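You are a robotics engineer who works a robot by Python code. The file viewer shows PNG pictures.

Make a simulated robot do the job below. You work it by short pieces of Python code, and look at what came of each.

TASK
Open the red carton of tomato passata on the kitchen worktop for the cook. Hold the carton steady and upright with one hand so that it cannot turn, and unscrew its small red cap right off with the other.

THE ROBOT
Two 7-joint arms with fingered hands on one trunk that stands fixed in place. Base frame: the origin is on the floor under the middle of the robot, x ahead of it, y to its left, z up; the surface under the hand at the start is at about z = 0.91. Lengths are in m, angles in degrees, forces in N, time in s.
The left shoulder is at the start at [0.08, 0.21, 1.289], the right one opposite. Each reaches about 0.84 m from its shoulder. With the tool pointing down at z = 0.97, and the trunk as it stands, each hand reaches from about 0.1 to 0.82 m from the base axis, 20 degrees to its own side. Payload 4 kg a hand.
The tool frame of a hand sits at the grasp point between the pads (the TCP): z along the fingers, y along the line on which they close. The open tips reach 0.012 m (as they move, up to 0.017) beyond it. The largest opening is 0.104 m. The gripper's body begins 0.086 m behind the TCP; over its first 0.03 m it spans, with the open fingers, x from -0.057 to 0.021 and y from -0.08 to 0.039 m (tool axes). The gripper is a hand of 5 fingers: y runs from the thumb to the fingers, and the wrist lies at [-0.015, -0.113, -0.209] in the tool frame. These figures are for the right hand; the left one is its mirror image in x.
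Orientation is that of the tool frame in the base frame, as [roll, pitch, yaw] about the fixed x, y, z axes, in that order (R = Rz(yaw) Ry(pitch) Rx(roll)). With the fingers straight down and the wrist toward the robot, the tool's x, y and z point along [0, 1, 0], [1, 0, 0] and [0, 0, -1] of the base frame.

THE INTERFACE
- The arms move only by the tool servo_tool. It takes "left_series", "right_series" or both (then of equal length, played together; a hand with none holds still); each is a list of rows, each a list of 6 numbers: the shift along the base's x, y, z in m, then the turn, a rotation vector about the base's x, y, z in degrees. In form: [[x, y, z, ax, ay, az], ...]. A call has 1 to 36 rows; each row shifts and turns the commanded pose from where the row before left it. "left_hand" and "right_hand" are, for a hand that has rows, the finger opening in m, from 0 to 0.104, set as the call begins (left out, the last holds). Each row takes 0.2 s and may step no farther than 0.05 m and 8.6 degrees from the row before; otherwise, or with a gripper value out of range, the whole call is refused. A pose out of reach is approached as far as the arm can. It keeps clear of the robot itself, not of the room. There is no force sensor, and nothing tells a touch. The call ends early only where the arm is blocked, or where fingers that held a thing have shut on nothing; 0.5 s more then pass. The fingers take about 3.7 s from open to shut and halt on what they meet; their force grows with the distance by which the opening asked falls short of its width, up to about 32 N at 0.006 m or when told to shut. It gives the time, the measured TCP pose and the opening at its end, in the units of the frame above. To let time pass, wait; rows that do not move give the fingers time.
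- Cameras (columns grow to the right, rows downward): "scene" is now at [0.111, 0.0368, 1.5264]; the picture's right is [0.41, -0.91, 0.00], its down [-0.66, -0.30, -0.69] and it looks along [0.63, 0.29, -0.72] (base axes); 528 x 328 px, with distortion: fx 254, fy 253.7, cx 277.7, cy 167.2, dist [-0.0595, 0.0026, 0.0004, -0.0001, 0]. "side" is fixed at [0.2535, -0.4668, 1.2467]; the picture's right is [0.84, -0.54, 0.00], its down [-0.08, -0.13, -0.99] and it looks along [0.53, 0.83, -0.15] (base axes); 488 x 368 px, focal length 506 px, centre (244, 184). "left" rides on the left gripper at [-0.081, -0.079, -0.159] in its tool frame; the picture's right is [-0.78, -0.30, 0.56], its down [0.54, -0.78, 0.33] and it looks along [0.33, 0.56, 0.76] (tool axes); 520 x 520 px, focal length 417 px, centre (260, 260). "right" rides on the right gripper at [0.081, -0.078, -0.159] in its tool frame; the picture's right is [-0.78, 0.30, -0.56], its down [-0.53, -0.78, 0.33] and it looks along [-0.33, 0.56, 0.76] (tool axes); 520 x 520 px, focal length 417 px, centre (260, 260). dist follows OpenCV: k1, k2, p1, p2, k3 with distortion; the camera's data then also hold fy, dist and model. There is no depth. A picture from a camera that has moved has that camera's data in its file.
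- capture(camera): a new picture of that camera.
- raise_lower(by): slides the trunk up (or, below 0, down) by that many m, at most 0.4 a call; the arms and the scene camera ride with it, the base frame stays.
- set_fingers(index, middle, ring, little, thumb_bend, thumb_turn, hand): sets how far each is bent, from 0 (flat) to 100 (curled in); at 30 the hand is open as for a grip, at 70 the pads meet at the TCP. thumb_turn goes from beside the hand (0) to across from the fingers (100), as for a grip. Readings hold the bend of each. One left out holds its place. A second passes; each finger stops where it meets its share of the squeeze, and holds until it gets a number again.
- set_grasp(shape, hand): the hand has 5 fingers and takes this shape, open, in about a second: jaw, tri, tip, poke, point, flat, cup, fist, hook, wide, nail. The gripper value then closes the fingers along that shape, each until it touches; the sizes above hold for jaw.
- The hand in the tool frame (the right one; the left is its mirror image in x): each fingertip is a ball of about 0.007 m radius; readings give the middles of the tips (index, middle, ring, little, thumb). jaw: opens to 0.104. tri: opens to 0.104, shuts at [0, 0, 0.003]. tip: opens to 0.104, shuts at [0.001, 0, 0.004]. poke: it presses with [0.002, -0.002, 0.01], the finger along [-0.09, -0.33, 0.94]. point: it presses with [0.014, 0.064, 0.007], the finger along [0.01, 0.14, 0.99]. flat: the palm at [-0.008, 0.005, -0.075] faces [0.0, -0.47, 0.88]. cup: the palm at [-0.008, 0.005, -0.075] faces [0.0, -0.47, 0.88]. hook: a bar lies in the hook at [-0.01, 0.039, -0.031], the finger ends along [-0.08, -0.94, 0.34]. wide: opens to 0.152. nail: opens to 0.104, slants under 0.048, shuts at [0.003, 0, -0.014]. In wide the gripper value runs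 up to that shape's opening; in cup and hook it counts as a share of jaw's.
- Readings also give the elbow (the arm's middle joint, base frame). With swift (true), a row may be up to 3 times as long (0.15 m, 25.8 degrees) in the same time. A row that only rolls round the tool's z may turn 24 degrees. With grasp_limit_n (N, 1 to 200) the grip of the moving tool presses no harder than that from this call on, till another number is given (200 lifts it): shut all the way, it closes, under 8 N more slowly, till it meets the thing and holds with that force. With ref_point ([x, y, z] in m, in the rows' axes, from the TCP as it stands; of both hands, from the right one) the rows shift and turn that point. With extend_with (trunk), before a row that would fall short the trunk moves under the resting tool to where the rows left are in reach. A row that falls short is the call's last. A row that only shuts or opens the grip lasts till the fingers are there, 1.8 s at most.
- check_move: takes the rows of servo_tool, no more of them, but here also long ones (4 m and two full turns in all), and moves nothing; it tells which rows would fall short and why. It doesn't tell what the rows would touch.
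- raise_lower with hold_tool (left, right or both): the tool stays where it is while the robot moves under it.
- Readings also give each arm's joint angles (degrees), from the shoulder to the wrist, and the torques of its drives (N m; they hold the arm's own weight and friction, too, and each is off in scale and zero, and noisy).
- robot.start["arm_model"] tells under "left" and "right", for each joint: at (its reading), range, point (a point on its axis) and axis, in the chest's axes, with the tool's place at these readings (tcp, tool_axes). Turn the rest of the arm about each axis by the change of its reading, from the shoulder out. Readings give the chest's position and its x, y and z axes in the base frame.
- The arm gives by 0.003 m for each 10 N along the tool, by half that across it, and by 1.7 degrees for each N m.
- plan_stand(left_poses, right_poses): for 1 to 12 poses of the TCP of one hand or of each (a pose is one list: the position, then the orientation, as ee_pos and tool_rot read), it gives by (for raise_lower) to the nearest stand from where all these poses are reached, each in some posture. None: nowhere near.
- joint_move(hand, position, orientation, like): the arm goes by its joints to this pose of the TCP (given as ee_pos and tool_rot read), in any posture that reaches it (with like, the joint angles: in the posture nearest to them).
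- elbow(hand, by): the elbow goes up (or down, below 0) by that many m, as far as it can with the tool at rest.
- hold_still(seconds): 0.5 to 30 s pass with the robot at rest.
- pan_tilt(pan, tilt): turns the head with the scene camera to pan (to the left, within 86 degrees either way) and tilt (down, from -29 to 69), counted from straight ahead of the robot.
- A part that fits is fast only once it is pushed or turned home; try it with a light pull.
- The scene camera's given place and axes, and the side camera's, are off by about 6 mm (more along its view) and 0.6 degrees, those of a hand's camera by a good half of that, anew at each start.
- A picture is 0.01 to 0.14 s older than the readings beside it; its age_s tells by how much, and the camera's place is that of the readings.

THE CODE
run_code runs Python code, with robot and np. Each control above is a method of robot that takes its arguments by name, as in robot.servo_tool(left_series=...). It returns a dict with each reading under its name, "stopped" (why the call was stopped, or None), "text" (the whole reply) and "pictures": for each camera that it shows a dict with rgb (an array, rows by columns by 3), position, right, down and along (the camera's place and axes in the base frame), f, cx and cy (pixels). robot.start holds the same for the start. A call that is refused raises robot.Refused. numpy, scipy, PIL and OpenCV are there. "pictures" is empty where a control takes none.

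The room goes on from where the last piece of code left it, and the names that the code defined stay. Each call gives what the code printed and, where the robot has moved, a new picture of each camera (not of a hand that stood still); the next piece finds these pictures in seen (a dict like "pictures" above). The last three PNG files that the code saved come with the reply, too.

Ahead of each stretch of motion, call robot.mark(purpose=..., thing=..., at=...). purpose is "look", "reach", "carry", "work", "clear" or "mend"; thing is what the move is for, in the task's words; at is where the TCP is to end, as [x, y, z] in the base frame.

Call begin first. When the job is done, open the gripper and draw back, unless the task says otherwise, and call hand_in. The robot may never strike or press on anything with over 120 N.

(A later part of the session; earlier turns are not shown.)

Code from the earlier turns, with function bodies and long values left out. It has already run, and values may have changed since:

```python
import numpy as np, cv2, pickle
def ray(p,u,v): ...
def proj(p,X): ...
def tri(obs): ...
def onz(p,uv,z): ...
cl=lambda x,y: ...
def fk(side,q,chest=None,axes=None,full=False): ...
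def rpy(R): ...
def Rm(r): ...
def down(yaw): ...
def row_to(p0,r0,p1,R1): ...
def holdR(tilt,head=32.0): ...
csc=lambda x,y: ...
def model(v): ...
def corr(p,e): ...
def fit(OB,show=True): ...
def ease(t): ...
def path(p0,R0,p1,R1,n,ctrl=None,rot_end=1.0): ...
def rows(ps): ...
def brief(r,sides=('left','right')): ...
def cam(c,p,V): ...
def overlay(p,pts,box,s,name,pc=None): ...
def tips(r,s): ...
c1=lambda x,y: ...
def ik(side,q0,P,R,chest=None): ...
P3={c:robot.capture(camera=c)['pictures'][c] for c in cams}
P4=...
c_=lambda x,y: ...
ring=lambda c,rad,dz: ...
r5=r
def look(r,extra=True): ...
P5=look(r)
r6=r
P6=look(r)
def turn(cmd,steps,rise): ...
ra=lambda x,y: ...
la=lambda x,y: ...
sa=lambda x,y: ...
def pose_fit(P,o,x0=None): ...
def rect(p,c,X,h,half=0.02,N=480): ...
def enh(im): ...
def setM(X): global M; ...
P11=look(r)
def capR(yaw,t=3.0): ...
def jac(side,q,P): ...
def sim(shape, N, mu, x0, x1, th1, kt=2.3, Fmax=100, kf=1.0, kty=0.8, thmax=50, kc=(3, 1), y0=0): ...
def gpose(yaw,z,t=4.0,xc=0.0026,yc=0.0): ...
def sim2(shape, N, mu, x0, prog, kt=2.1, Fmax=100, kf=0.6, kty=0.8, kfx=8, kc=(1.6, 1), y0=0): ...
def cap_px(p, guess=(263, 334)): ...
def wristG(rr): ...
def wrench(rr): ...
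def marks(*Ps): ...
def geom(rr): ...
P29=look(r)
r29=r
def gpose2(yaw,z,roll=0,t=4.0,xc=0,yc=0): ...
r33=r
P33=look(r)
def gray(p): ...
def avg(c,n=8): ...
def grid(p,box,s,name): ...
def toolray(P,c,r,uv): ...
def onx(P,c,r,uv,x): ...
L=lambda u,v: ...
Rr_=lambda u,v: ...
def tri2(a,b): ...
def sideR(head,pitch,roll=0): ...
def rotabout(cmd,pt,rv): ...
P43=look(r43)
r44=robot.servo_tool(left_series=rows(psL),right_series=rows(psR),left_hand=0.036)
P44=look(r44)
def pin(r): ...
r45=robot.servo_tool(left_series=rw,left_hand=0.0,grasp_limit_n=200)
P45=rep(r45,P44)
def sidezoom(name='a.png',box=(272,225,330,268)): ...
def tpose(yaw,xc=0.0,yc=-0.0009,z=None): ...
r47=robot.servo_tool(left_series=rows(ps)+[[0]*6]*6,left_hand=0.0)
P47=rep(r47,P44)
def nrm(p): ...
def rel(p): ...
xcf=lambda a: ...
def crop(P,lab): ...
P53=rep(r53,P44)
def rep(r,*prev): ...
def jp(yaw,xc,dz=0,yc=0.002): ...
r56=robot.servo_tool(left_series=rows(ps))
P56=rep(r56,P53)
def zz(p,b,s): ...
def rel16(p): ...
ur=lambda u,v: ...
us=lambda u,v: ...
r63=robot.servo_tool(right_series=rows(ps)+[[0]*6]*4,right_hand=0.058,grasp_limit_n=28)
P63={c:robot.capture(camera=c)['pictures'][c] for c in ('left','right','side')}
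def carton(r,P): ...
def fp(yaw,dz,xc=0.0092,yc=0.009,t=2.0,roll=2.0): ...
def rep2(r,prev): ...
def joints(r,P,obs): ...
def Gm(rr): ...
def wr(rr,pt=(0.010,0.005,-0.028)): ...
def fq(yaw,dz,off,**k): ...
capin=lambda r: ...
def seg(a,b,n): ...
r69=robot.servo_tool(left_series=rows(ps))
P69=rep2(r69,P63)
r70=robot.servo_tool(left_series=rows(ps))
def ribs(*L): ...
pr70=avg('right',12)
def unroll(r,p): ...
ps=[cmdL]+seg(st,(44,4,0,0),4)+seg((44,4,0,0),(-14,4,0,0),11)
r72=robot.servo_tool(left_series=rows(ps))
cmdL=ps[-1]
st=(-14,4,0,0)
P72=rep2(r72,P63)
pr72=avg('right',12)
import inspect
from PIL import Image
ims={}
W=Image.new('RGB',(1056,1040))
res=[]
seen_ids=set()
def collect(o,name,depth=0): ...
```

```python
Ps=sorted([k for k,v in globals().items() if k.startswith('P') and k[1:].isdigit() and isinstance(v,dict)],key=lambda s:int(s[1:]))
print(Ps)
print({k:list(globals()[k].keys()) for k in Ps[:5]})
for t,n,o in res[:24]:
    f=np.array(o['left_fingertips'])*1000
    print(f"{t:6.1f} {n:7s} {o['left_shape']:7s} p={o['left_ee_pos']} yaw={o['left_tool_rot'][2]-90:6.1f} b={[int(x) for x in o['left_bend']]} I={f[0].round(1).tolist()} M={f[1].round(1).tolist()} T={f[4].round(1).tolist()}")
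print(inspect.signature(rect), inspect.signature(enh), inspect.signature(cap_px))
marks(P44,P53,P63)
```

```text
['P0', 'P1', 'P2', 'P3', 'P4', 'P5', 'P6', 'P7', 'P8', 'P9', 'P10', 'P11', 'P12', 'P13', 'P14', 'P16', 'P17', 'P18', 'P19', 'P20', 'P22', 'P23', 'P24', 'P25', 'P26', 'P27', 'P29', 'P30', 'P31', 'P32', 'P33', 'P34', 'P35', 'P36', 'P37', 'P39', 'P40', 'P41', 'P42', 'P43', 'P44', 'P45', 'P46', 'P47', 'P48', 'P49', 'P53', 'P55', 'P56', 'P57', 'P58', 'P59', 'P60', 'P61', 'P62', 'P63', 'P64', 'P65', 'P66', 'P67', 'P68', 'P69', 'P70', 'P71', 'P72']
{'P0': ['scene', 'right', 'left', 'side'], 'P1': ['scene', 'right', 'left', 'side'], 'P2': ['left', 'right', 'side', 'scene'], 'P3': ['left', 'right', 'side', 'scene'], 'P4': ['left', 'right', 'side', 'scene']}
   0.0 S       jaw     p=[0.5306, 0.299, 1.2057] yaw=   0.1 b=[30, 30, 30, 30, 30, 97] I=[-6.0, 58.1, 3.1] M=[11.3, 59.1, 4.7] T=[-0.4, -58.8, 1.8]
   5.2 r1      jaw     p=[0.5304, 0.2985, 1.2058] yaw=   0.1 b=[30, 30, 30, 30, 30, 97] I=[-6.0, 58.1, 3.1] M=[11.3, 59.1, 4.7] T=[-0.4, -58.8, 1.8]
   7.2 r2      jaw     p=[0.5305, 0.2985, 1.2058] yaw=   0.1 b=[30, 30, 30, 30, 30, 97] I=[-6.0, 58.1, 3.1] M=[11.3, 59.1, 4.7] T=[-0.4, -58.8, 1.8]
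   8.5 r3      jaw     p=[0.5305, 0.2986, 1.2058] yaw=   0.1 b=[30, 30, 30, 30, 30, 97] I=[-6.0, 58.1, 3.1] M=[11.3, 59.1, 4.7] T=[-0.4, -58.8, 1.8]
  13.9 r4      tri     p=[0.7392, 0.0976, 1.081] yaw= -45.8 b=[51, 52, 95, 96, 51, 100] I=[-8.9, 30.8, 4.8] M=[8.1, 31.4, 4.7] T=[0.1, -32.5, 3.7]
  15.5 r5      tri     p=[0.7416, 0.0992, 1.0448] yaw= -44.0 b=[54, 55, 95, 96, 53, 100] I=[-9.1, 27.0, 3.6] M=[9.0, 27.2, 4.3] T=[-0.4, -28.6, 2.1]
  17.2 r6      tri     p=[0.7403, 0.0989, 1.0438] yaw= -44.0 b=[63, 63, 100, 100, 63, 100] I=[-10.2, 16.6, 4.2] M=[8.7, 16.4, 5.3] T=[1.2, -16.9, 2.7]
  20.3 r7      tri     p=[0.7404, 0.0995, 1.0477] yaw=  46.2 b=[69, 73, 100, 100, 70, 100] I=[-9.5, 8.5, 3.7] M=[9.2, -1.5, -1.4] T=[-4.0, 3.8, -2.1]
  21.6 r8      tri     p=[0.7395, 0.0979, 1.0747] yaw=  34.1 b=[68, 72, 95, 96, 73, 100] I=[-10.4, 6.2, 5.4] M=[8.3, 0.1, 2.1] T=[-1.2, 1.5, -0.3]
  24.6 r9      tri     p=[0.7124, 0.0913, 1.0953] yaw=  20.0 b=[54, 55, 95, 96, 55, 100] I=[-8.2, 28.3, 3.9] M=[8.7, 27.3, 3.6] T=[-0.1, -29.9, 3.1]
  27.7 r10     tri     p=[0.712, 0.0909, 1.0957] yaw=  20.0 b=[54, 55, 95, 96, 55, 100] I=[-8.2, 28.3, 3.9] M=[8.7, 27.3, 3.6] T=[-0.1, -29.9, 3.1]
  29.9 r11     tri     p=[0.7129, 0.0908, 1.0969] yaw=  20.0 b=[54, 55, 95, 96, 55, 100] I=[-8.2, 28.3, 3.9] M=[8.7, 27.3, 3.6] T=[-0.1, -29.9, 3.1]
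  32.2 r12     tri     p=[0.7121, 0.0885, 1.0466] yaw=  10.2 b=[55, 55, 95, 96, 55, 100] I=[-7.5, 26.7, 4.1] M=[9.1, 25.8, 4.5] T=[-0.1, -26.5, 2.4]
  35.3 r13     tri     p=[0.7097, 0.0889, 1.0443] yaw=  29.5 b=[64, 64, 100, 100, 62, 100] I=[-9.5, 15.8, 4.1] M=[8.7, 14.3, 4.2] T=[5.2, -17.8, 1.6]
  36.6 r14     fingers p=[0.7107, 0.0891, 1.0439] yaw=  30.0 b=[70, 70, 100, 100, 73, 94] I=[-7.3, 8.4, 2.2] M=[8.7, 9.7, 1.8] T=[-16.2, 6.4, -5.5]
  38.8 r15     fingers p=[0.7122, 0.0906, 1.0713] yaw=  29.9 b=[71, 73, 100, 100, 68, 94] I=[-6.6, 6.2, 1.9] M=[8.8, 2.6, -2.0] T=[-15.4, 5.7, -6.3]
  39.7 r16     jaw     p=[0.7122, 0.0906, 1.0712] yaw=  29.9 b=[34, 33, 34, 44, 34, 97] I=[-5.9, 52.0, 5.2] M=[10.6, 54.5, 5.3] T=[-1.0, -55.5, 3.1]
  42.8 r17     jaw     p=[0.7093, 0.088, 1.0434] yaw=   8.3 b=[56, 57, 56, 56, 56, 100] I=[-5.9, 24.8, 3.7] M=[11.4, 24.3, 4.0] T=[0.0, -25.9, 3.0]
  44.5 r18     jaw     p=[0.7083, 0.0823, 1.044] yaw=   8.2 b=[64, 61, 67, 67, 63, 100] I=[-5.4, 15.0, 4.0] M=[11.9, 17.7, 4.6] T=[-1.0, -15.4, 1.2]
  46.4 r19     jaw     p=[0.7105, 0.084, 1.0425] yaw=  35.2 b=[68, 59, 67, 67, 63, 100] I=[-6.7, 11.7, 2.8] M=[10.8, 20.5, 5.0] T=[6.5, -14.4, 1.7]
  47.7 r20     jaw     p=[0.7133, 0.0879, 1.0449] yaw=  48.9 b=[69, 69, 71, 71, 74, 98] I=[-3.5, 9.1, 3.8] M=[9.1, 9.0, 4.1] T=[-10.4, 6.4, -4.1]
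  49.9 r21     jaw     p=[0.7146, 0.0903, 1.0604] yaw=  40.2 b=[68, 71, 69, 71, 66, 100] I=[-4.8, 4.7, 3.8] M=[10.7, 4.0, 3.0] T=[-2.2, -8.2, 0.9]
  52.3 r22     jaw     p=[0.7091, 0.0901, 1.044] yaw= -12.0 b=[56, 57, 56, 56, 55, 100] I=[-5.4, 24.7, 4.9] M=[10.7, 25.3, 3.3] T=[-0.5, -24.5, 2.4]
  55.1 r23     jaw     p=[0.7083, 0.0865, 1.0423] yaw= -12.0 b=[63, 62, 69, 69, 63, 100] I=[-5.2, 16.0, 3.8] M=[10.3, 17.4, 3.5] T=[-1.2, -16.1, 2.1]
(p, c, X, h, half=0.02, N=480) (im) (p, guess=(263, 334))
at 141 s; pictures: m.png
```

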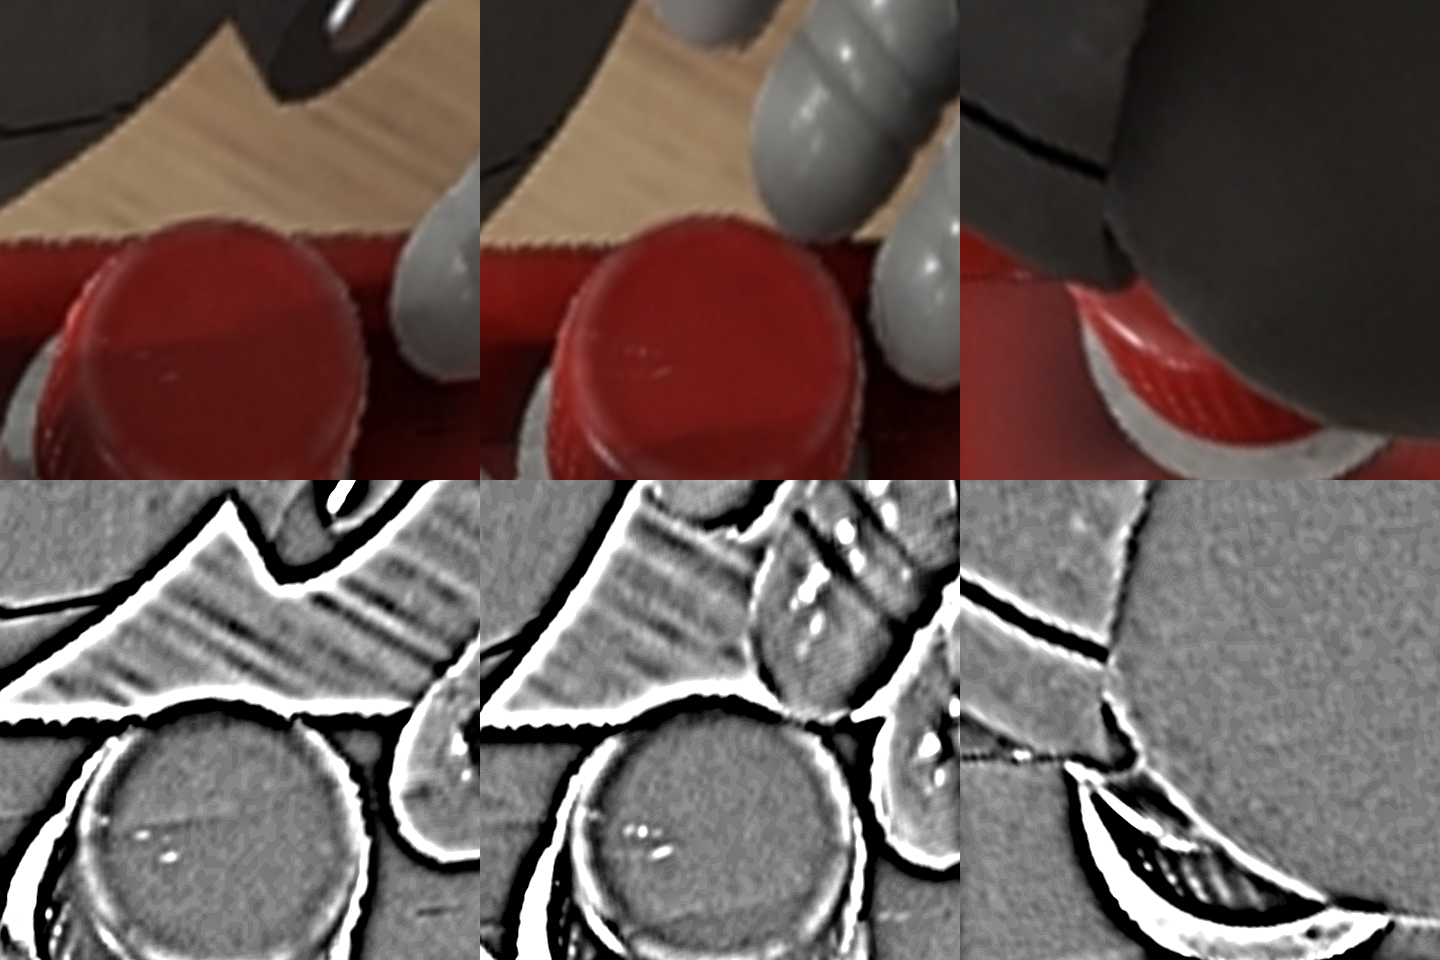

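```python
for t,n,o in res:
    if t>116: break
    f=np.array(o['left_fingertips'])*1000; g=np.array(o['right_fingertips'])*1000
    sh=o['left_shape']
    yf=f[0,1] if sh=='tip' else f[:2,1].mean()
    dl=yf-f[4,1]; dr=g[:3,1].mean()-g[4,1]
    print(f"{t:6.1f} {n:4s} {sh:7s} wL={o['left_gripper_width']*1000:5.1f} dL={dl:5.1f} diff={dl-o['left_gripper_width']*1000:5.1f} tb={o['left_bend'][4]:.0f} Ty={f[4,1]:.1f} | wR={o['right_gripper_width']*1000:5.1f} dR={dr:5.1f} diff={dr-o['right_gripper_width']*1000:5.1f} b={[int(x) for x in o['right_bend']]} T={g[4].round(1).tolist()} Fy={g[:4,1].round(1).tolist()}")
```

```text
42.2, 38.5]
  35.3 r13  tri     wL= 15.7 dL= 32.9 diff= 17.2 tb=62 Ty=-17.8 | wR= 62.7 dR= 83.8 diff= 21.1 b=[44, 44, 44, 48, 48, 99] T=[1.6, -42.6, 2.7] Fy=[40.0, 41.3, 42.2, 38.5]
  36.6 r14  fingers wL=  0.0 dL=  2.7 diff=  2.7 tb=73 Ty=6.4 | wR= 64.4 dR= 84.2 diff= 19.8 b=[45, 44, 44, 48, 47, 99] T=[1.0, -42.9, 2.8] Fy=[40.0, 41.2, 42.6, 38.5]
  38.8 r15  fingers wL=  0.0 dL= -1.3 diff= -1.3 tb=68 Ty=5.7 | wR= 64.2 dR= 83.4 diff= 19.2 b=[44, 44, 44, 48, 48, 99] T=[1.3, -42.1, 2.8] Fy=[39.4, 41.8, 42.6, 38.5]
  39.7 r16  jaw     wL= 97.9 dL=108.8 diff= 10.8 tb=34 Ty=-55.5 | wR= 64.3 dR= 83.4 diff= 19.1 b=[44, 44, 44, 48, 48, 99] T=[1.3, -42.1, 2.8] Fy=[39.4, 41.8, 42.6, 38.5]
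  42.8 r17  jaw     wL= 35.4 dL= 50.4 diff= 15.0 tb=56 Ty=-25.9 | wR= 64.3 dR= 83.5 diff= 19.2 b=[44, 44, 44, 48, 48, 99] T=[1.3, -42.1, 2.8] Fy=[39.7, 41.8, 42.6, 38.5]
  44.5 r18  jaw     wL= 16.5 dL= 31.8 diff= 15.2 tb=63 Ty=-15.4 | wR= 64.7 dR= 83.6 diff= 18.9 b=[44, 44, 44, 48, 47, 99] T=[1.3, -42.1, 2.8] Fy=[40.0, 41.8, 42.6, 38.5]
  46.4 r19  jaw     wL= 15.8 dL= 30.5 diff= 14.7 tb=63 Ty=-14.4 | wR= 64.9 dR= 85.0 diff= 20.1 b=[45, 44, 44, 48, 47, 100] T=[-0.5, -43.7, 2.8] Fy=[41.0, 41.2, 41.7, 38.3]
  47.7 r20  jaw     wL=  4.3 dL=  2.7 diff= -1.6 tb=74 Ty=6.4 | wR= 64.5 dR= 84.0 diff= 19.5 b=[45, 44, 44, 49, 47, 99] T=[1.3, -43.1, 3.0] Fy=[41.0, 40.9, 40.7, 36.3]
  49.9 r21  jaw     wL=  2.1 dL= 12.6 diff= 10.5 tb=66 Ty=-8.2 | wR= 64.4 dR= 82.5 diff= 18.1 b=[44, 44, 44, 49, 47, 99] T=[1.1, -41.8, 3.3] Fy=[40.4, 40.9, 40.7, 38.0]
  52.3 r22  jaw     wL= 35.2 dL= 49.5 diff= 14.3 tb=55 Ty=-24.5 | wR= 65.2 dR= 83.2 diff= 18.0 b=[44, 43, 44, 48, 47, 99] T=[1.1, -41.8, 3.3] Fy=[41.1, 40.9, 42.2, 37.9]
  55.1 r23  jaw     wL= 14.3 dL= 32.8 diff= 18.5 tb=63 Ty=-16.1 | wR= 65.2 dR= 83.5 diff= 18.3 b=[44, 44, 44, 48, 47, 99] T=[-0.4, -42.4, 2.6] Fy=[40.2, 40.9, 42.2, 37.9]
  56.5 r24  jaw     wL= 16.7 dL= 35.4 diff= 18.7 tb=62 Ty=-19.1 | wR= 65.2 dR= 83.8 diff= 18.6 b=[44, 44, 44, 48, 47, 100] T=[-0.4, -42.4, 2.6] Fy=[40.2, 41.8, 42.2, 38.8]
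  58.0 r25  jaw     wL= 31.3 dL= 44.3 diff= 13.0 tb=58 Ty=-22.4 | wR= 64.9 dR= 83.7 diff= 18.8 b=[44, 44, 44, 48, 47, 99] T=[-0.4, -42.4, 2.6] Fy=[40.2, 41.6, 42.2, 37.7]
  59.5 r26  jaw     wL= 18.8 dL= 33.5 diff= 14.7 tb=62 Ty=-16.2 | wR= 64.9 dR= 83.8 diff= 18.9 b=[44, 44, 44, 48, 47, 99] T=[-0.4, -42.4, 2.6] Fy=[40.5, 41.6, 42.2, 37.7]
  61.2 r27  jaw     wL= 13.9 dL= 29.2 diff= 15.4 tb=63 Ty=-14.2 | wR= 65.4 dR= 82.7 diff= 17.3 b=[44, 43, 44, 48, 47, 99] T=[1.0, -41.0, 2.8] Fy=[40.5, 42.5, 42.2, 37.7]
  63.8 r28  jaw     wL= 30.7 dL= 46.7 diff= 16.0 tb=59 Ty=-24.4 | wR= 65.5 dR= 83.3 diff= 17.8 b=[44, 43, 44, 48, 47, 99] T=[-0.1, -41.6, 2.6] Fy=[41.5, 41.3, 42.2, 37.7]
  65.9 r29  jaw     wL= 15.7 dL= 32.8 diff= 17.1 tb=63 Ty=-15.4 | wR= 65.6 dR= 83.1 diff= 17.5 b=[44, 43, 44, 48, 47, 99] T=[1.2, -41.2, 3.3] Fy=[41.2, 42.3, 42.2, 37.7]
  67.5 r30  jaw     wL= 14.0 dL= 29.6 diff= 15.6 tb=64 Ty=-13.7 | wR= 65.4 dR= 83.1 diff= 17.7 b=[44, 43, 44, 48, 47, 99] T=[1.2, -41.2, 3.3] Fy=[41.2, 42.3, 42.2, 37.7]
  68.8 r31  jaw     wL= 13.7 dL= 29.9 diff= 16.2 tb=64 Ty=-13.3 | wR= 65.4 dR= 83.5 diff= 18.1 b=[44, 43, 43, 48, 47, 100] T=[0.1, -41.4, 3.0] Fy=[41.2, 42.3, 42.8, 39.1]
  70.1 r32  jaw     wL= 12.7 dL= 27.2 diff= 14.5 tb=64 Ty=-11.7 | wR= 65.5 dR= 83.5 diff= 18.0 b=[44, 43, 43, 48, 47, 100] T=[0.1, -41.4, 3.0] Fy=[41.2, 42.3, 42.8, 39.1]
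  71.3 r33  jaw     wL= 12.9 dL= 26.0 diff= 13.1 tb=64 Ty=-11.2 | wR= 63.8 dR= 84.0 diff= 20.2 b=[43, 43, 43, 48, 48, 99] T=[0.1, -41.4, 3.0] Fy=[42.3, 42.3, 43.3, 39.1]
  72.6 r34  fingers wL= 19.1 dL= 23.0 diff=  3.9 tb=64 Ty=-8.8 | wR= 63.8 dR= 82.8 diff= 19.0 b=[43, 43, 43, 47, 48, 99] T=[0.8, -40.1, 3.0] Fy=[42.3, 42.5, 43.3, 39.1]
  74.4 r35  fingers wL= 19.2 dL= 21.6 diff=  2.4 tb=65 Ty=-6.7 | wR= 65.3 dR= 83.1 diff= 17.8 b=[43, 43, 43, 47, 47, 99] T=[0.1, -40.6, 3.0] Fy=[41.9, 42.2, 43.3, 39.1]
  77.6 r36  jaw     wL= 32.9 dL= 46.2 diff= 13.4 tb=57 Ty=-23.2 | wR= 65.2 dR= 82.4 diff= 17.2 b=[44, 43, 43, 47, 47, 99] T=[0.1, -40.6, 3.0] Fy=[40.4, 42.2, 42.9, 39.1]
  80.4 r37  jaw     wL= 17.9 dL= 32.2 diff= 14.4 tb=63 Ty=-14.5 | wR= 65.2 dR= 82.4 diff= 17.2 b=[44, 43, 43, 47, 47, 99] T=[0.1, -40.6, 3.0] Fy=[40.4, 42.2, 42.9, 39.1]
  81.5 r38  jaw     wL= 16.0 dL= 32.0 diff= 16.0 tb=63 Ty=-14.7 | wR= 65.2 dR= 82.4 diff= 17.2 b=[44, 43, 43, 47, 47, 99] T=[0.1, -40.6, 3.0] Fy=[40.4, 42.2, 42.9, 39.1]
  82.5 r39  fingers wL= 19.3 dL= 32.0 diff= 12.7 tb=63 Ty=-14.7 | wR= 65.2 dR= 82.4 diff= 17.2 b=[44, 43, 43, 47, 47, 99] T=[0.1, -40.6, 3.0] Fy=[40.4, 42.2, 42.9, 39.1]
  83.6 r40  fingers wL= 19.3 dL= 32.2 diff= 12.9 tb=63 Ty=-14.8 | wR= 65.3 dR= 82.7 diff= 17.4 b=[44, 43, 43, 48, 47, 99] T=[0.1, -40.6, 3.0] Fy=[41.2, 42.2, 42.9, 39.1]
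  84.9 r41  fingers wL=  5.4 dL= -9.8 diff=-15.2 tb=77 Ty=16.7 | wR= 65.3 dR= 83.1 diff= 17.8 b=[44, 43, 44, 49, 47, 99] T=[1.3, -41.2, 3.3] Fy=[41.2, 42.2, 42.3, 36.7]
  87.1 r42  fingers wL=  5.4 dL=-20.1 diff=-25.5 tb=76 Ty=16.0 | wR= 65.5 dR= 83.1 diff= 17.6 b=[44, 43, 43, 49, 47, 99] T=[1.3, -41.2, 3.3] Fy=[41.2, 42.2, 42.3, 36.7]
  88.0 r43  tip     wL= 99.0 dL=113.9 diff= 14.9 tb=33 Ty=-56.0 | wR= 65.5 dR= 83.1 diff= 17.6 b=[44, 43, 43, 49, 47, 99] T=[1.3, -41.2, 3.3] Fy=[41.2, 42.2, 42.3, 36.7]
  91.0 r44  tip     wL= 34.8 dL= 50.7 diff= 15.9 tb=57 Ty=-26.1 | wR= 65.4 dR= 82.7 diff= 17.3 b=[44, 43, 43, 49, 47, 99] T=[0.3, -40.8, 2.9] Fy=[41.2, 42.2, 42.3, 36.8]
  93.8 r45  tip     wL= 18.3 dL= 34.1 diff= 15.8 tb=62 Ty=-18.0 | wR= 65.3 dR= 82.7 diff= 17.4 b=[44, 43, 43, 49, 47, 99] T=[0.3, -40.8, 2.9] Fy=[41.2, 42.2, 42.3, 36.2]
  95.9 r46  tip     wL= 30.6 dL= 45.0 diff= 14.4 tb=58 Ty=-22.8 | wR= 65.8 dR= 82.8 diff= 17.0 b=[44, 43, 43, 49, 47, 99] T=[0.3, -40.8, 2.9] Fy=[41.2, 42.2, 42.7, 36.2]
  98.0 r47  tip     wL= 20.7 dL= 35.3 diff= 14.6 tb=62 Ty=-16.6 | wR= 65.8 dR= 82.8 diff= 17.0 b=[44, 43, 43, 49, 47, 99] T=[0.3, -40.8, 2.9] Fy=[41.2, 42.2, 42.7, 36.2]
  99.5 r48  tip     wL= 19.2 dL= 32.9 diff= 13.7 tb=62 Ty=-17.5 | wR= 65.8 dR= 82.6 diff= 16.8 b=[44, 43, 43, 49, 47, 99] T=[0.3, -40.8, 2.9] Fy=[41.2, 42.2, 42.1, 36.7]
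 101.6 r49  tip     wL=  0.0 dL= -7.3 diff= -7.3 tb=77 Ty=2.3 | wR= 65.9 dR= 83.5 diff= 17.6 b=[44, 43, 44, 49, 47, 99] T=[-0.2, -42.3, 2.5] Fy=[41.2, 40.2, 42.1, 36.7]
 103.5 r50  tip     wL=  2.2 dL= 13.4 diff= 11.2 tb=61 Ty=-13.8 | wR= 65.9 dR= 81.9 diff= 16.0 b=[44, 43, 44, 49, 47, 99] T=[0.3, -40.2, 2.5] Fy=[40.7, 42.0, 42.4, 36.7]
 104.7 r51  tip     wL= 40.5 dL= 55.5 diff= 15.0 tb=52 Ty=-28.4 | wR= 65.9 dR= 81.9 diff= 16.0 b=[44, 43, 44, 49, 47, 99] T=[0.3, -40.2, 2.5] Fy=[40.7, 42.0, 42.4, 35.9]
 105.6 r52  jaw     wL= 90.3 dL=113.0 diff= 22.7 tb=35 Ty=-58.0 | wR= 65.9 dR= 83.5 diff= 17.6 b=[44, 43, 44, 50, 47, 99] T=[-1.3, -42.2, 3.1] Fy=[40.7, 41.1, 42.0, 36.0]
 108.8 r53  jaw     wL= 35.5 dL= 49.1 diff= 13.6 tb=55 Ty=-25.0 | wR= 63.7 dR= 82.5 diff= 18.8 b=[44, 43, 44, 49, 48, 99] T=[1.4, -41.1, 2.7] Fy=[40.7, 41.5, 42.0, 36.5]
 109.4 r54  jaw     wL= 28.7 dL= 37.6 diff=  8.9 tb=60 Ty=-17.7 | wR= 65.1 dR= 82.6 diff= 17.5 b=[44, 43, 44, 49, 47, 99] T=[1.4, -41.1, 2.7] Fy=[40.7, 41.9, 42.0, 36.2]
 110.3 r55  fingers wL= 19.5 dL= 31.8 diff= 12.3 tb=66 Ty=-15.1 | wR= 64.6 dR= 82.7 diff= 18.1 b=[44, 43, 44, 49, 47, 99] T=[1.4, -41.1, 2.7] Fy=[40.7, 42.1, 42.0, 36.2]
 112.1 r56  fingers wL= 19.5 dL= 29.6 diff= 10.1 tb=66 Ty=-12.5 | wR= 64.6 dR= 83.2 diff= 18.6 b=[44, 43, 44, 49, 47, 99] T=[1.1, -42.1, 3.1] Fy=[40.4, 40.8, 42.0, 36.2]
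 112.9 r57  fingers wL= 19.5 dL= 29.6 diff= 10.1 tb=66 Ty=-12.5 | wR= 64.6 dR= 83.2 diff= 18.6 b=[44, 43, 44, 49, 47, 99] T=[1.1, -42.1, 3.1] Fy=[40.4, 40.8, 42.0, 36.2]
 114.0 r58  fingers wL= 19.1 dL= 30.9 diff= 11.8 tb=66 Ty=-13.7 | wR= 64.6 dR= 83.4 diff= 18.8 b=[44, 43, 44, 49, 47, 99] T=[0.3, -41.6, 3.3] Fy=[41.3, 42.1, 42.0, 36.7]
 115.3 r59  fingers wL=  0.0 dL=  3.2 diff=  3.2 tb=77 Ty=6.7 | wR= 63.7 dR= 82.4 diff= 18.7 b=[45, 44, 44, 49, 48, 99] T=[-0.4, -41.8, 2.9] Fy=[39.9, 41.2, 40.6, 36.7]
at 141 s; pictures: none, as the robot has not moved
```

```python
for t,n,o in res:
    try:
        w=wr(o) if t>116 else wr(o,(0,0,0.003))
        print(f"{t:6.1f} {n:4s} {o['left_shape']:7s} yaw={o['left_tool_rot'][2]-90:6.1f}", {k:(np.round(v,2).tolist()) for k,v in w.items()}, o['left_joint torques'][4:], o['right_joint torques'][4:], o['right_tool_rot'])
    except Exception as e: print(n,e)
```

```text
.02] [179.4, -73.1, 31.4]
  55.1 r23  jaw     yaw= -12.0 {'fw': 2.5, 'lf': 0.4, 'Fz': 0.5, 'M': [0.19, -0.01], 'T': 0.07} [-1.38, 0.96, -0.11] [-0.22, -0.22, -0.05] [179.2, -73.1, 31.7]
  56.5 r24  jaw     yaw=  -4.4 {'fw': 2.1, 'lf': 2.3, 'Fz': -0.1, 'M': [0.29, -0.04], 'T': 0.14} [-1.96, 0.36, -0.19] [-0.16, -0.48, 0.01] [179.2, -73.1, 31.8]
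  58.0 r25  jaw     yaw=  -4.2 {'fw': 0.2, 'lf': 0.1, 'Fz': -0.4, 'M': [-0.0, 0.01], 'T': 0.01} [-0.52, 0.77, 0.02] [-0.31, 0.07, -0.05] [179.1, -73.2, 31.6]
  59.5 r26  jaw     yaw=  -4.2 {'fw': 0.7, 'lf': -1.4, 'Fz': 1.6, 'M': [0.06, -0.01], 'T': 0.1} [-0.69, 1.28, 0.12] [-0.33, 0.13, -0.02] [179.6, -73.1, 31.1]
  61.2 r27  jaw     yaw=  20.5 {'fw': 0.0, 'lf': -5.2, 'Fz': -1.5, 'M': [-0.19, 0.02], 'T': 0.12} [0.15, 1.53, 0.42] [-0.47, 0.75, -0.26] [-179.7, -73.2, 30.8]
  63.8 r28  jaw     yaw=  -6.2 {'fw': -0.2, 'lf': 0.1, 'Fz': 0.2, 'M': [-0.03, -0.01], 'T': -0.05} [-0.39, 0.87, 0.0] [-0.34, 0.21, -0.14] [-180.0, -73.1, 30.7]
  65.9 r29  jaw     yaw=  -6.0 {'fw': 0.4, 'lf': -2.2, 'Fz': -0.4, 'M': [0.04, -0.02], 'T': 0.11} [-0.39, 1.21, 0.15] [-0.3, 0.29, -0.12] [179.7, -73.1, 30.9]
  67.5 r30  jaw     yaw=  18.7 {'fw': 0.8, 'lf': -1.6, 'Fz': 1.2, 'M': [-0.02, 0.01], 'T': 0.14} [-1.0, 1.01, 0.22] [-0.26, 0.36, -0.08] [179.5, -73.1, 31.4]
  68.8 r31  jaw     yaw=  36.1 {'fw': 0.6, 'lf': -4.2, 'Fz': -3.1, 'M': [-0.1, 0.03], 'T': 0.29} [-0.23, 0.94, 0.42] [-0.27, 0.47, -0.08] [-179.9, -73.2, 31.4]
  70.1 r32  jaw     yaw=  50.2 {'fw': 0.4, 'lf': -4.5, 'Fz': -0.4, 'M': [-0.11, 0.06], 'T': 0.44} [-0.55, 0.82, 0.52] [-0.25, 0.5, -0.09] [179.9, -73.2, 31.6]
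  71.3 r33  jaw     yaw=  61.1 {'fw': -0.0, 'lf': -4.6, 'Fz': 0.6, 'M': [-0.13, 0.05], 'T': 0.53} [-0.54, 0.62, 0.53] [-0.29, 0.37, -0.05] [179.9, -73.2, 31.6]
  72.6 r34  fingers yaw=  61.6 {'fw': 3.2, 'lf': -5.8, 'Fz': -0.1, 'M': [-0.1, 0.05], 'T': 0.29} [-0.99, 1.35, 0.46] [-0.37, 0.38, -0.07] [-179.6, -73.3, 30.7]
  74.4 r35  fingers yaw=  61.3 {'fw': 0.8, 'lf': -2.6, 'Fz': 4.1, 'M': [-0.03, 0.01], 'T': 0.29} [-1.64, 0.51, 0.35] [-0.23, 0.25, -0.11] [179.7, -73.1, 31.6]
  77.6 r36  jaw     yaw=  19.9 {'fw': -0.2, 'lf': 0.0, 'Fz': 0.1, 'M': [-0.01, -0.0], 'T': -0.08} [-0.94, 0.57, -0.03] [-0.32, 0.3, -0.02] [179.1, -73.2, 31.7]
  80.4 r37  jaw     yaw=  19.9 {'fw': 0.5, 'lf': -0.8, 'Fz': 1.2, 'M': [0.04, -0.02], 'T': 0.1} [-1.24, 0.78, 0.12] [-0.36, 0.23, 0.02] [179.1, -73.2, 31.7]
  81.5 r38  jaw     yaw=  29.9 {'fw': 1.1, 'lf': -1.5, 'Fz': 1.0, 'M': [-0.01, -0.01], 'T': 0.09} [-1.24, 0.83, 0.18] [-0.28, 0.35, -0.04] [179.4, -73.1, 31.5]
  82.5 r39  fingers yaw=  29.7 {'fw': 0.9, 'lf': -2.4, 'Fz': 0.6, 'M': [-0.03, -0.01], 'T': 0.19} [-1.06, 0.92, 0.29] [-0.28, 0.43, -0.04] [179.7, -73.1, 31.2]
  83.6 r40  fingers yaw=  42.5 {'fw': 1.9, 'lf': -2.2, 'Fz': 1.4, 'M': [0.01, 0.03], 'T': 0.3} [-1.55, 0.71, 0.35] [-0.21, 0.06, 0.07] [179.0, -73.3, 32.2]
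  84.9 r41  fingers yaw=  43.0 {'fw': -6.3, 'lf': 0.0, 'Fz': 1.2, 'M': [-0.14, 0.05], 'T': 0.02} [0.17, -0.31, -0.03] [-0.01, 0.85, -0.15] [178.5, -73.6, 32.3]
  87.1 r42  fingers yaw=  14.0 {'fw': -0.1, 'lf': 0.0, 'Fz': 0.1, 'M': [-0.02, 0.0], 'T': -0.07} [-0.83, 0.66, -0.02] [-0.1, 0.07, -0.08] [179.1, -73.2, 31.7]
  88.0 r43  tip     yaw=  14.1 {'fw': 0.5, 'lf': -0.2, 'Fz': -0.3, 'M': [0.02, 0.01], 'T': 0.03} [-0.96, 0.66, 0.03] [-0.14, 0.08, -0.1] [179.4, -73.2, 31.4]
  91.0 r44  tip     yaw= -34.9 {'fw': -0.2, 'lf': 0.2, 'Fz': 0.0, 'M': [-0.02, -0.01], 'T': 0.01} [0.37, 0.76, 0.04] [-0.23, 0.12, -0.18] [179.5, -69.9, 31.4]
  93.8 r45  tip     yaw= -34.9 {'fw': 0.4, 'lf': 0.2, 'Fz': 1.0, 'M': [0.01, 0.0], 'T': 0.01} [0.21, 0.94, 0.02] [-0.21, 0.07, -0.21] [179.4, -69.9, 31.7]
  95.9 r46  tip     yaw= -34.9 {'fw': -0.1, 'lf': -0.0, 'Fz': 0.2, 'M': [-0.01, 0.01], 'T': -0.04} [0.37, 0.8, 0.01] [-0.23, 0.09, -0.17] [179.5, -69.9, 31.5]
  98.0 r47  tip     yaw= -35.0 {'fw': -0.7, 'lf': -0.3, 'Fz': 7.1, 'M': [0.01, 0.0], 'T': -0.08} [0.84, 1.48, 0.05] [-0.07, 0.14, -0.25] [179.5, -69.9, 31.5]
  99.5 r48  tip     yaw=  -5.1 {'fw': -1.0, 'lf': -1.3, 'Fz': 4.8, 'M': [-0.02, 0.02], 'T': 0.22} [-0.23, 1.47, 0.3] [-0.09, 0.32, -0.19] [179.3, -69.8, 32.0]
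 101.6 r49  tip     yaw=  19.5 {'fw': 4.5, 'lf': 0.5, 'Fz': -5.4, 'M': [0.25, -0.05], 'T': 0.16} [-2.1, 0.16, -0.07] [-0.29, -0.21, -0.07] [179.3, -69.7, 31.9]
 103.5 r50  tip     yaw=  12.2 {'fw': -0.2, 'lf': 0.4, 'Fz': 0.6, 'M': [0.01, 0.01], 'T': -0.04} [-0.86, 0.61, -0.03] [-0.42, 0.25, -0.1] [179.6, -69.8, 31.4]
 104.7 r51  tip     yaw=  -5.9 {'fw': -1.7, 'lf': 1.5, 'Fz': 2.1, 'M': [-0.01, -0.01], 'T': 0.03} [-0.36, 0.67, 0.03] [-0.39, 0.29, -0.11] [179.4, -69.8, 31.6]
 105.6 r52  jaw     yaw=  -5.7 {'fw': 0.2, 'lf': -0.1, 'Fz': -0.1, 'M': [0.03, -0.01], 'T': 0.03} [-0.53, 0.87, 0.02] [-0.45, 0.31, -0.07] [179.4, -69.8, 31.6]
 108.8 r53  jaw     yaw= -21.7 {'fw': 0.1, 'lf': -0.4, 'Fz': -0.5, 'M': [-0.01, 0.0], 'T': -0.01} [0.0, 0.9, 0.03] [-0.4, 0.15, -0.14] [179.4, -69.8, 31.6]
 109.4 r54  jaw     yaw= -21.7 {'fw': 0.7, 'lf': -0.2, 'Fz': -0.7, 'M': [-0.02, 0.01], 'T': -0.12} [-0.07, 0.91, -0.07] [-0.38, 0.1, -0.01] [179.3, -69.8, 31.8]
 110.3 r55  fingers yaw= -21.8 {'fw': -1.6, 'lf': -1.3, 'Fz': 1.8, 'M': [-0.08, 0.02], 'T': -0.12} [0.73, 1.16, 0.08] [-0.28, 0.5, -0.08] [179.3, -69.8, 31.7]
 112.1 r56  fingers yaw=  25.9 {'fw': -1.6, 'lf': 0.5, 'Fz': 4.4, 'M': [0.08, -0.01], 'T': 0.4} [-1.5, 0.31, 0.28] [-0.31, 0.07, 0.01] [179.6, -69.7, 31.8]
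 112.9 r57  fingers yaw=  25.7 {'fw': -1.7, 'lf': 0.5, 'Fz': 4.2, 'M': [0.05, -0.01], 'T': 0.35} [-1.36, 0.33, 0.26] [-0.25, 0.06, -0.03] [179.3, -69.7, 32.0]
 114.0 r58  fingers yaw=  25.6 {'fw': -0.8, 'lf': -0.9, 'Fz': 4.2, 'M': [-0.04, 0.03], 'T': 0.34} [-1.13, 0.72, 0.36] [-0.25, 0.12, -0.05] [179.4, -69.9, 32.1]
 115.3 r59  fingers yaw=  46.3 {'fw': -6.0, 'lf': -0.1, 'Fz': 1.4, 'M': [-0.18, 0.04], 'T': -0.01} [0.13, -0.29, -0.04] [-0.23, 0.93, -0.19] [179.6, -69.9, 31.3]
 117.4 r60  fingers yaw=  17.3 {'fw': 0.3, 'lf': -0.6, 'Fz': -0.4, 'M': [0.01, 0.01], 'T': -0.02} [-0.89, 0.69, 0.01] [-0.16, 0.03, -0.19] [179.4, -69.9, 31.6]
 118.7 r61  fingers yaw=  17.3 {'fw': 0.0, 'lf': -0.1, 'Fz': 0.3, 'M': [0.02, 0.02], 'T': 0.05} [-0.99, 0.59, 0.04] [-0.16, 0.04, -0.2] [179.4, -69.9, 31.6]
 120.4 r62  fingers yaw=  17.3 {'fw': 0.1, 'lf': -0.2, 'Fz': -0.0, 'M': [0.02, -0.01], 'T': 0.02} [-0.95, 0.65, 0.03] [-0.61, 0.15, -0.03] [179.4, -72.3, 31.6]
 121.7 r63  fingers yaw=  17.3 {'fw': -0.2, 'lf': -0.0, 'Fz': 0.3, 'M': [0.03, 0.01], 'T': 0.08} [-0.96, 0.55, 0.06] [-0.24, 0.05, 0.01] [178.5, -72.4, 32.5]
 124.9 r64  fingers yaw= -14.9 {'fw': -0.5, 'lf': 0.7, 'Fz': 0.2, 'M': [-0.0, -0.02], 'T': 0.17} [-0.23, 0.78, 0.13] [-0.28, 0.08, 0.02] [178.7, -72.3, 32.2]
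 126.3 r65  fingers yaw= -15.2 {'fw': 9.9, 'lf': -6.9, 'Fz': -23.5, 'M': [0.14, -0.01], 'T': 0.18} [-1.2, -0.24, -0.03] [-0.47, -0.33, -0.01] [179.1, -72.4, 32.0]
 127.8 r    fingers yaw=   4.0 {'fw': 6.8, 'lf': -4.6, 'Fz': -34.9, 'M': [-0.26, 0.05], 'T': 0.02} [1.46, -1.7, 0.11] [-0.38, -0.34, -0.03] [179.4, -72.4, 31.7]
 130.1 r67  fingers yaw= -12.3 {'fw': 5.7, 'lf': -4.0, 'Fz': -23.3, 'M': [-0.04, -0.02], 'T': -0.1} [-0.66, -0.96, -0.2] [-0.38, -0.13, -0.07] [179.7, -72.4, 31.3]
 131.6 r68  fingers yaw=  12.0 {'fw': 11.7, 'lf': -7.7, 'Fz': -34.0, 'M': [-0.06, 0.0], 'T': -0.19} [0.49, -0.85, -0.21] [-0.29, -0.26, 0.01] [179.2, -72.3, 31.8]
 134.5 r69  fingers yaw= -14.3 {'fw': 10.4, 'lf': -9.4, 'Fz': -29.8, 'M': [-0.09, -0.02], 'T': -0.01} [-0.72, -0.48, -0.1] [-0.41, -0.04, 0.04] [179.2, -72.4, 31.7]
 136.2 r70  fingers yaw=  15.4 {'fw': 13.6, 'lf': -10.6, 'Fz': -42.3, 'M': [0.03, 0.01], 'T': -0.22} [1.03, -1.03, -0.28] [-0.35, -0.05, -0.05] [179.1, -72.2, 32.1]
 137.9 r71  fingers yaw=  42.9 {'fw': 9.5, 'lf': -4.9, 'Fz': -51.9, 'M': [0.1, 0.0], 'T': -0.32} [3.59, -1.0, -0.47] [-0.44, -0.4, 0.0] [179.2, -72.3, 31.9]
 141.4 r72  fingers yaw= -13.9 {'fw': -0.5, 'lf': -0.3, 'Fz': -0.3, 'M': [-0.01, -0.01], 'T': 0.16} [0.03, 0.86, 0.1] [-0.2, 0.17, -0.01] [178.7, -72.2, 32.2]
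at 141 s; pictures: none, as the robot has not moved
```

```python
import cv2
def proj(p,X):
    d=np.array(X)-np.array(p['position'])
    z=d@np.array(p['along'])
    return np.array([p['cx']+p['f']*(d@np.array(p['right']))/z, p['cy']+p['f']*(d@np.array(p['down']))/z])
def uprightcrop(p,X,half=0.024,N=480,img=None):
    # virtual camera looking at X with the vertical upright
    C=np.array(p['position']); a=np.array(X)-C; a/=np.linalg.norm(a)
    rt=np.cross(a,[0,0,1.]); rt/=np.linalg.norm(rt); dn=np.cross(a,rt)
    u=np.linspace(-half,half,N); U,V=np.meshgrid(u,u)
    D=np.array(X)+U[...,None]*rt+V[...,None]*dn-C
    z=D@np.array(p['along'])
    mx=(p['cx']+p['f']*(D@np.array(p['right']))/z).astype(np.float32); my=(p['cy']+p['f']*(D@np.array(p['down']))/z).astype(np.float32)
    return cv2.remap(p['rgb'] if img is None else img,mx,my,cv2.INTER_CUBIC)
L=[(P3,(0.741,0.099,1.04)),(P4,(0.741,0.099,1.04)),(P11,(0.712,0.09,1.04)),(P43,(0.715,0.092,1.04)),(P63,(0.7225,0.0959,1.04)),(P72,(0.7225,0.0959,1.04))]
t=[uprightcrop(P['right'],X) for P,X in L]
im=np.vstack([np.hstack(t[:3]),np.hstack(t[3:])])
Image.fromarray(np.clip(255*(im/255.)**0.7,0,255).astype(np.uint8)).save('h.png')
```

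```text
at 141 s; pictures: h.png
```

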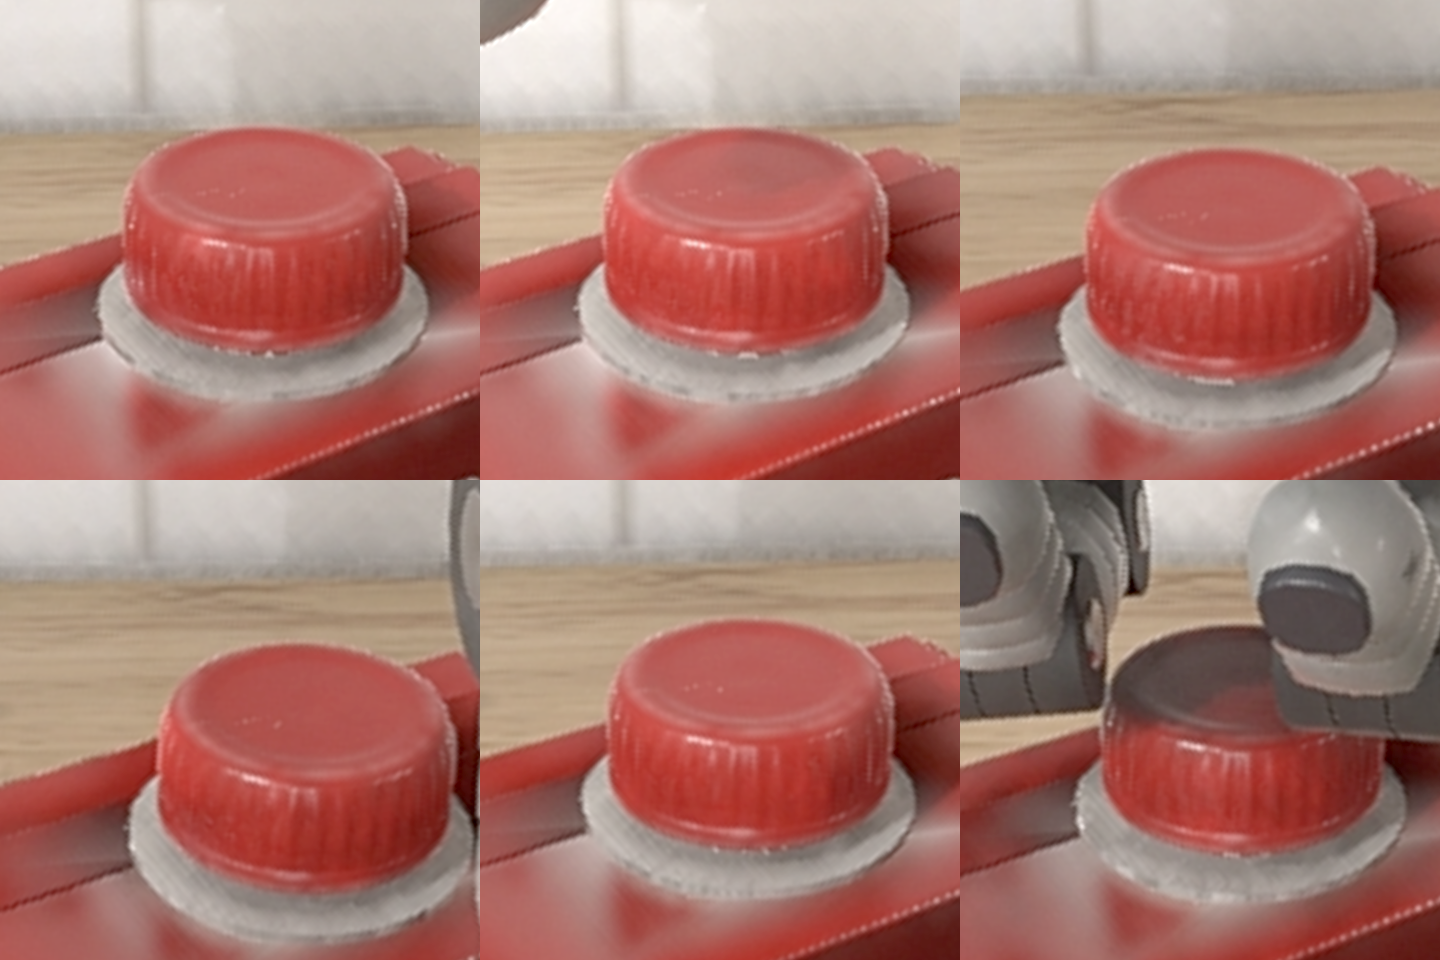

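```python
def crop_at(P,r,cam='right',half=0.03):
    X=np.array(r['left_ee_pos']).copy(); X[2]=1.042
    return uprightcrop(P[cam],X,half)
L=[(P6,r6),(P29,r29),(P33,r33),(P45,r45),(P47,r47),(P56,r56)]
t=[]
for P,r_ in L:
    p=P['right']; img=p['rgb'].copy()
    t.append(crop_at(P,r_))
im=np.vstack([np.hstack(t[:3]),np.hstack(t[3:])])
Image.fromarray(np.clip(255*(im/255.)**0.7,0,255).astype(np.uint8)).save('h.png')
t=[crop_at(P,r_,'left') for P,r_ in L]
im=np.vstack([np.hstack(t[:3]),np.hstack(t[3:])])
Image.fromarray(np.clip(255*(im/255.)**0.7,0,255).astype(np.uint8)).save('h2.png')
```

```text
at 141 s; pictures: h.png, h2.png
```

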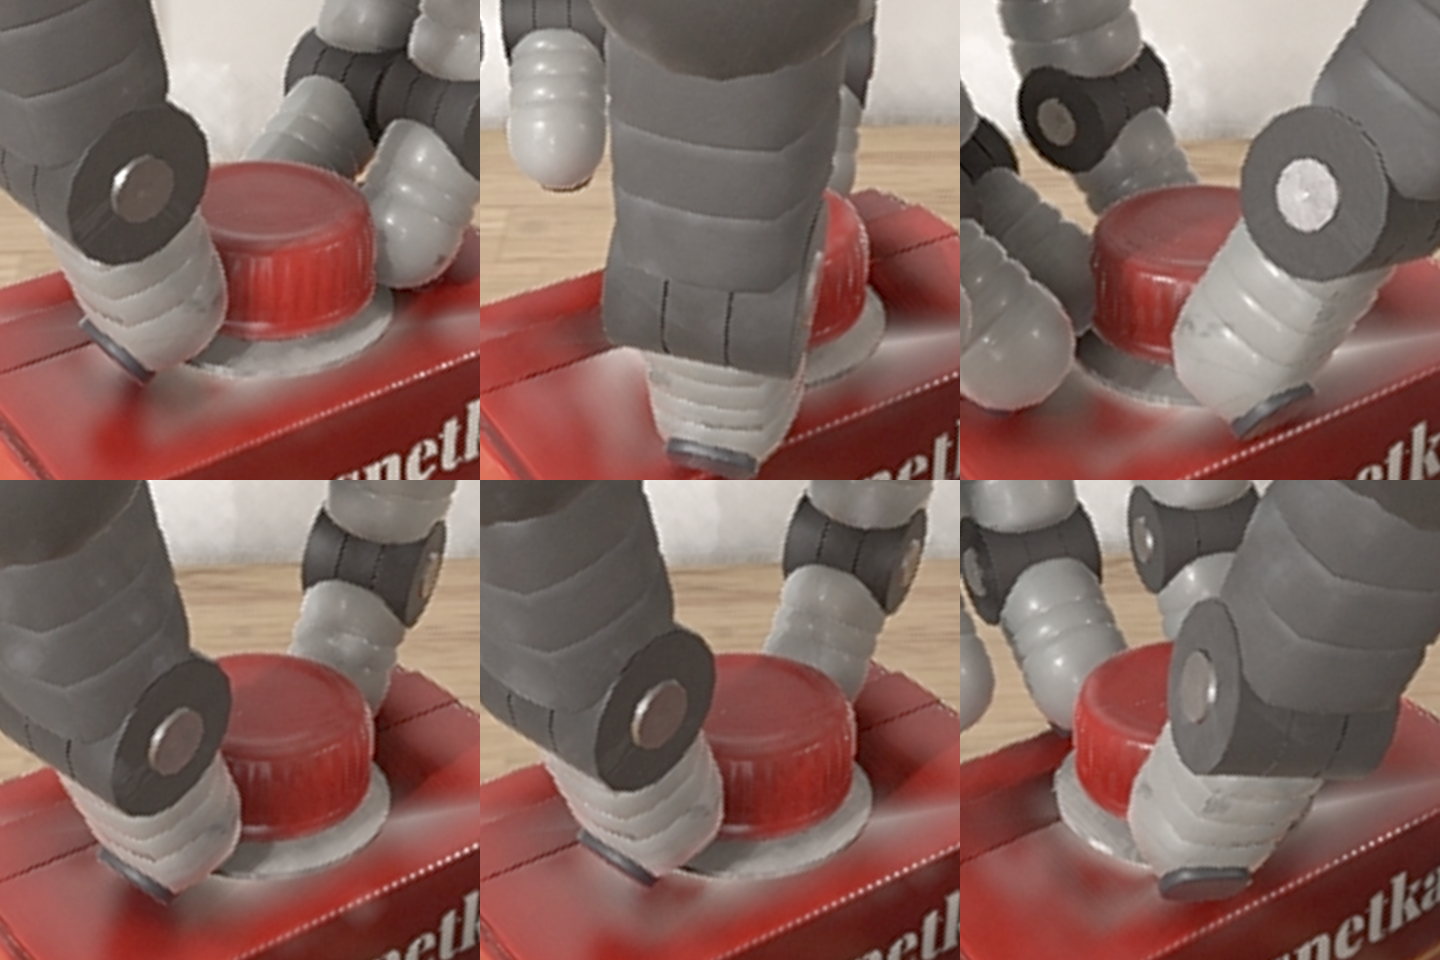

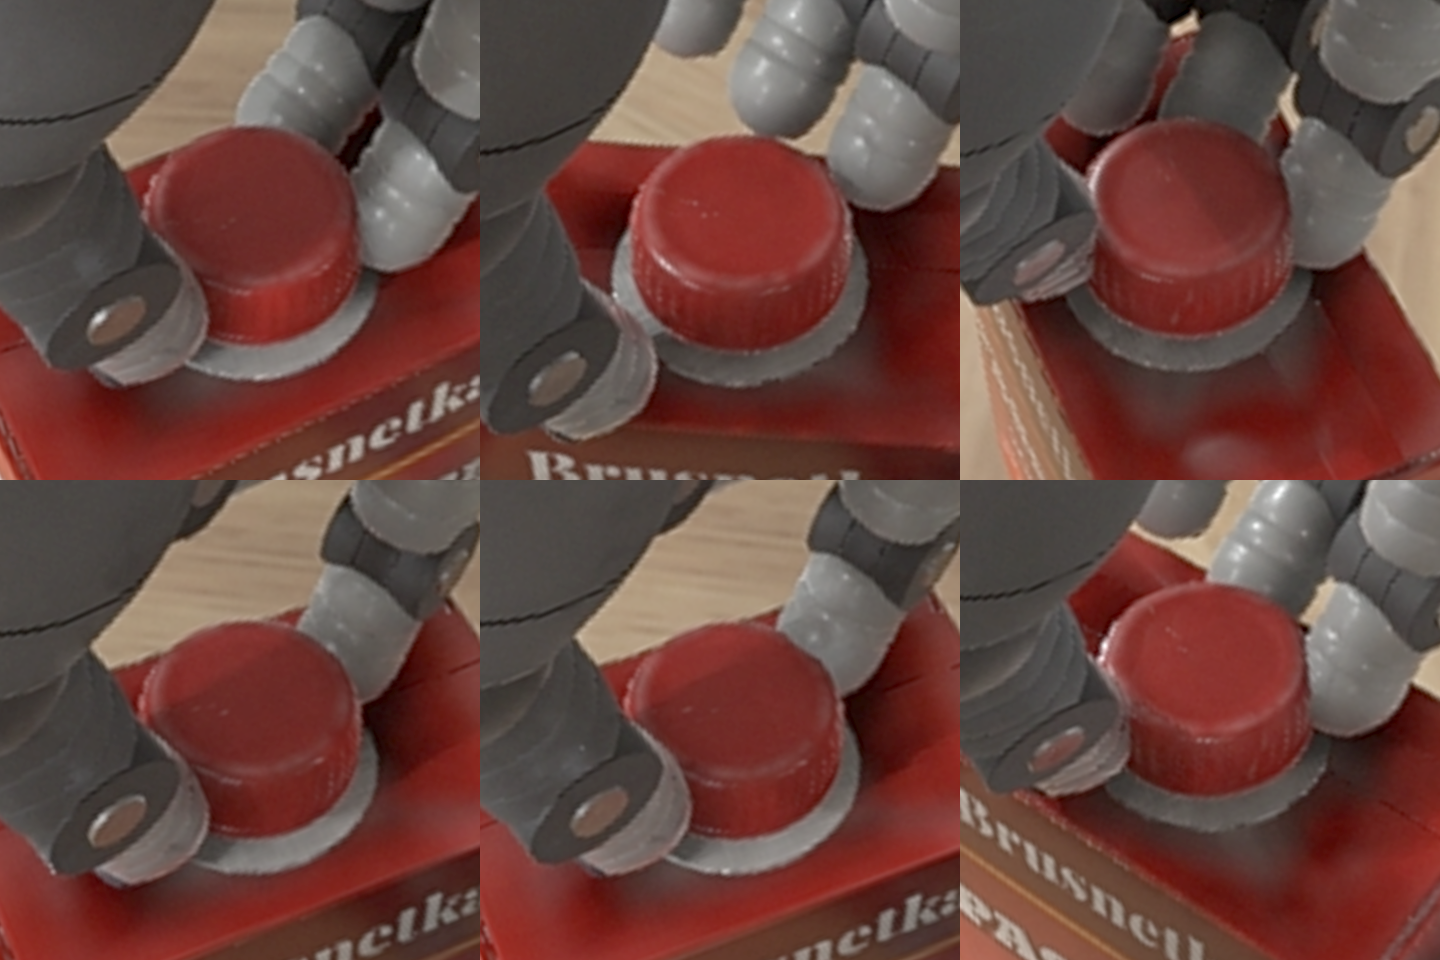

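```python
def tipsW(r,s='left'):
    R=Rm(r[s+'_tool_rot']); 
    return np.array(r[s+'_ee_pos'])+np.array(r[s+'_fingertips'])@np.array(R).T
def overlay(P,r,cam,half=0.035,N=700):
    p=P[cam]; X=np.array(r['left_ee_pos']).copy(); X[2]-=0.002
    im=uprightcrop(p,X,half,N); im=np.clip(255*(im/255.)**0.7,0,255).astype(np.uint8).copy()
    C=np.array(p['position']); a=X-C; d=np.linalg.norm(a); a/=d
    rt=np.cross(a,[0,0,1.]); rt/=np.linalg.norm(rt); dn=np.cross(a,rt)
    for i,T in enumerate(tipsW(r)):
        D=T-C; z=D@a; u=(D@rt)/z*d; v=(D@dn)/z*d; s=N/(2*half)
        cv2.circle(im,(int(N/2+u*s),int(N/2+v*s)),int(0.007*d/z*s),(0,255,0) if i<4 else (255,255,0),1,cv2.LINE_AA)
        cv2.circle(im,(int(N/2+u*s),int(N/2+v*s)),2,(0,255,0),-1)
    return im
print(type(Rm(r44['left_tool_rot'])))
a=np.vstack([np.hstack([overlay(P44,r44,'left'),overlay(P47,r47,'left')]),np.hstack([overlay(P44,r44,'right'),overlay(P47,r47,'right')])])
Image.fromarray(a).save('h.png')
a=np.vstack([np.hstack([overlay(P5,r5,'left'),overlay(P6,r6,'left')]),np.hstack([overlay(P5,r5,'right'),overlay(P6,r6,'right')])])
Image.fromarray(a).save('h2.png')
```

```text
<class 'numpy.ndarray'>
at 141 s; pictures: h.png, h2.png
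```

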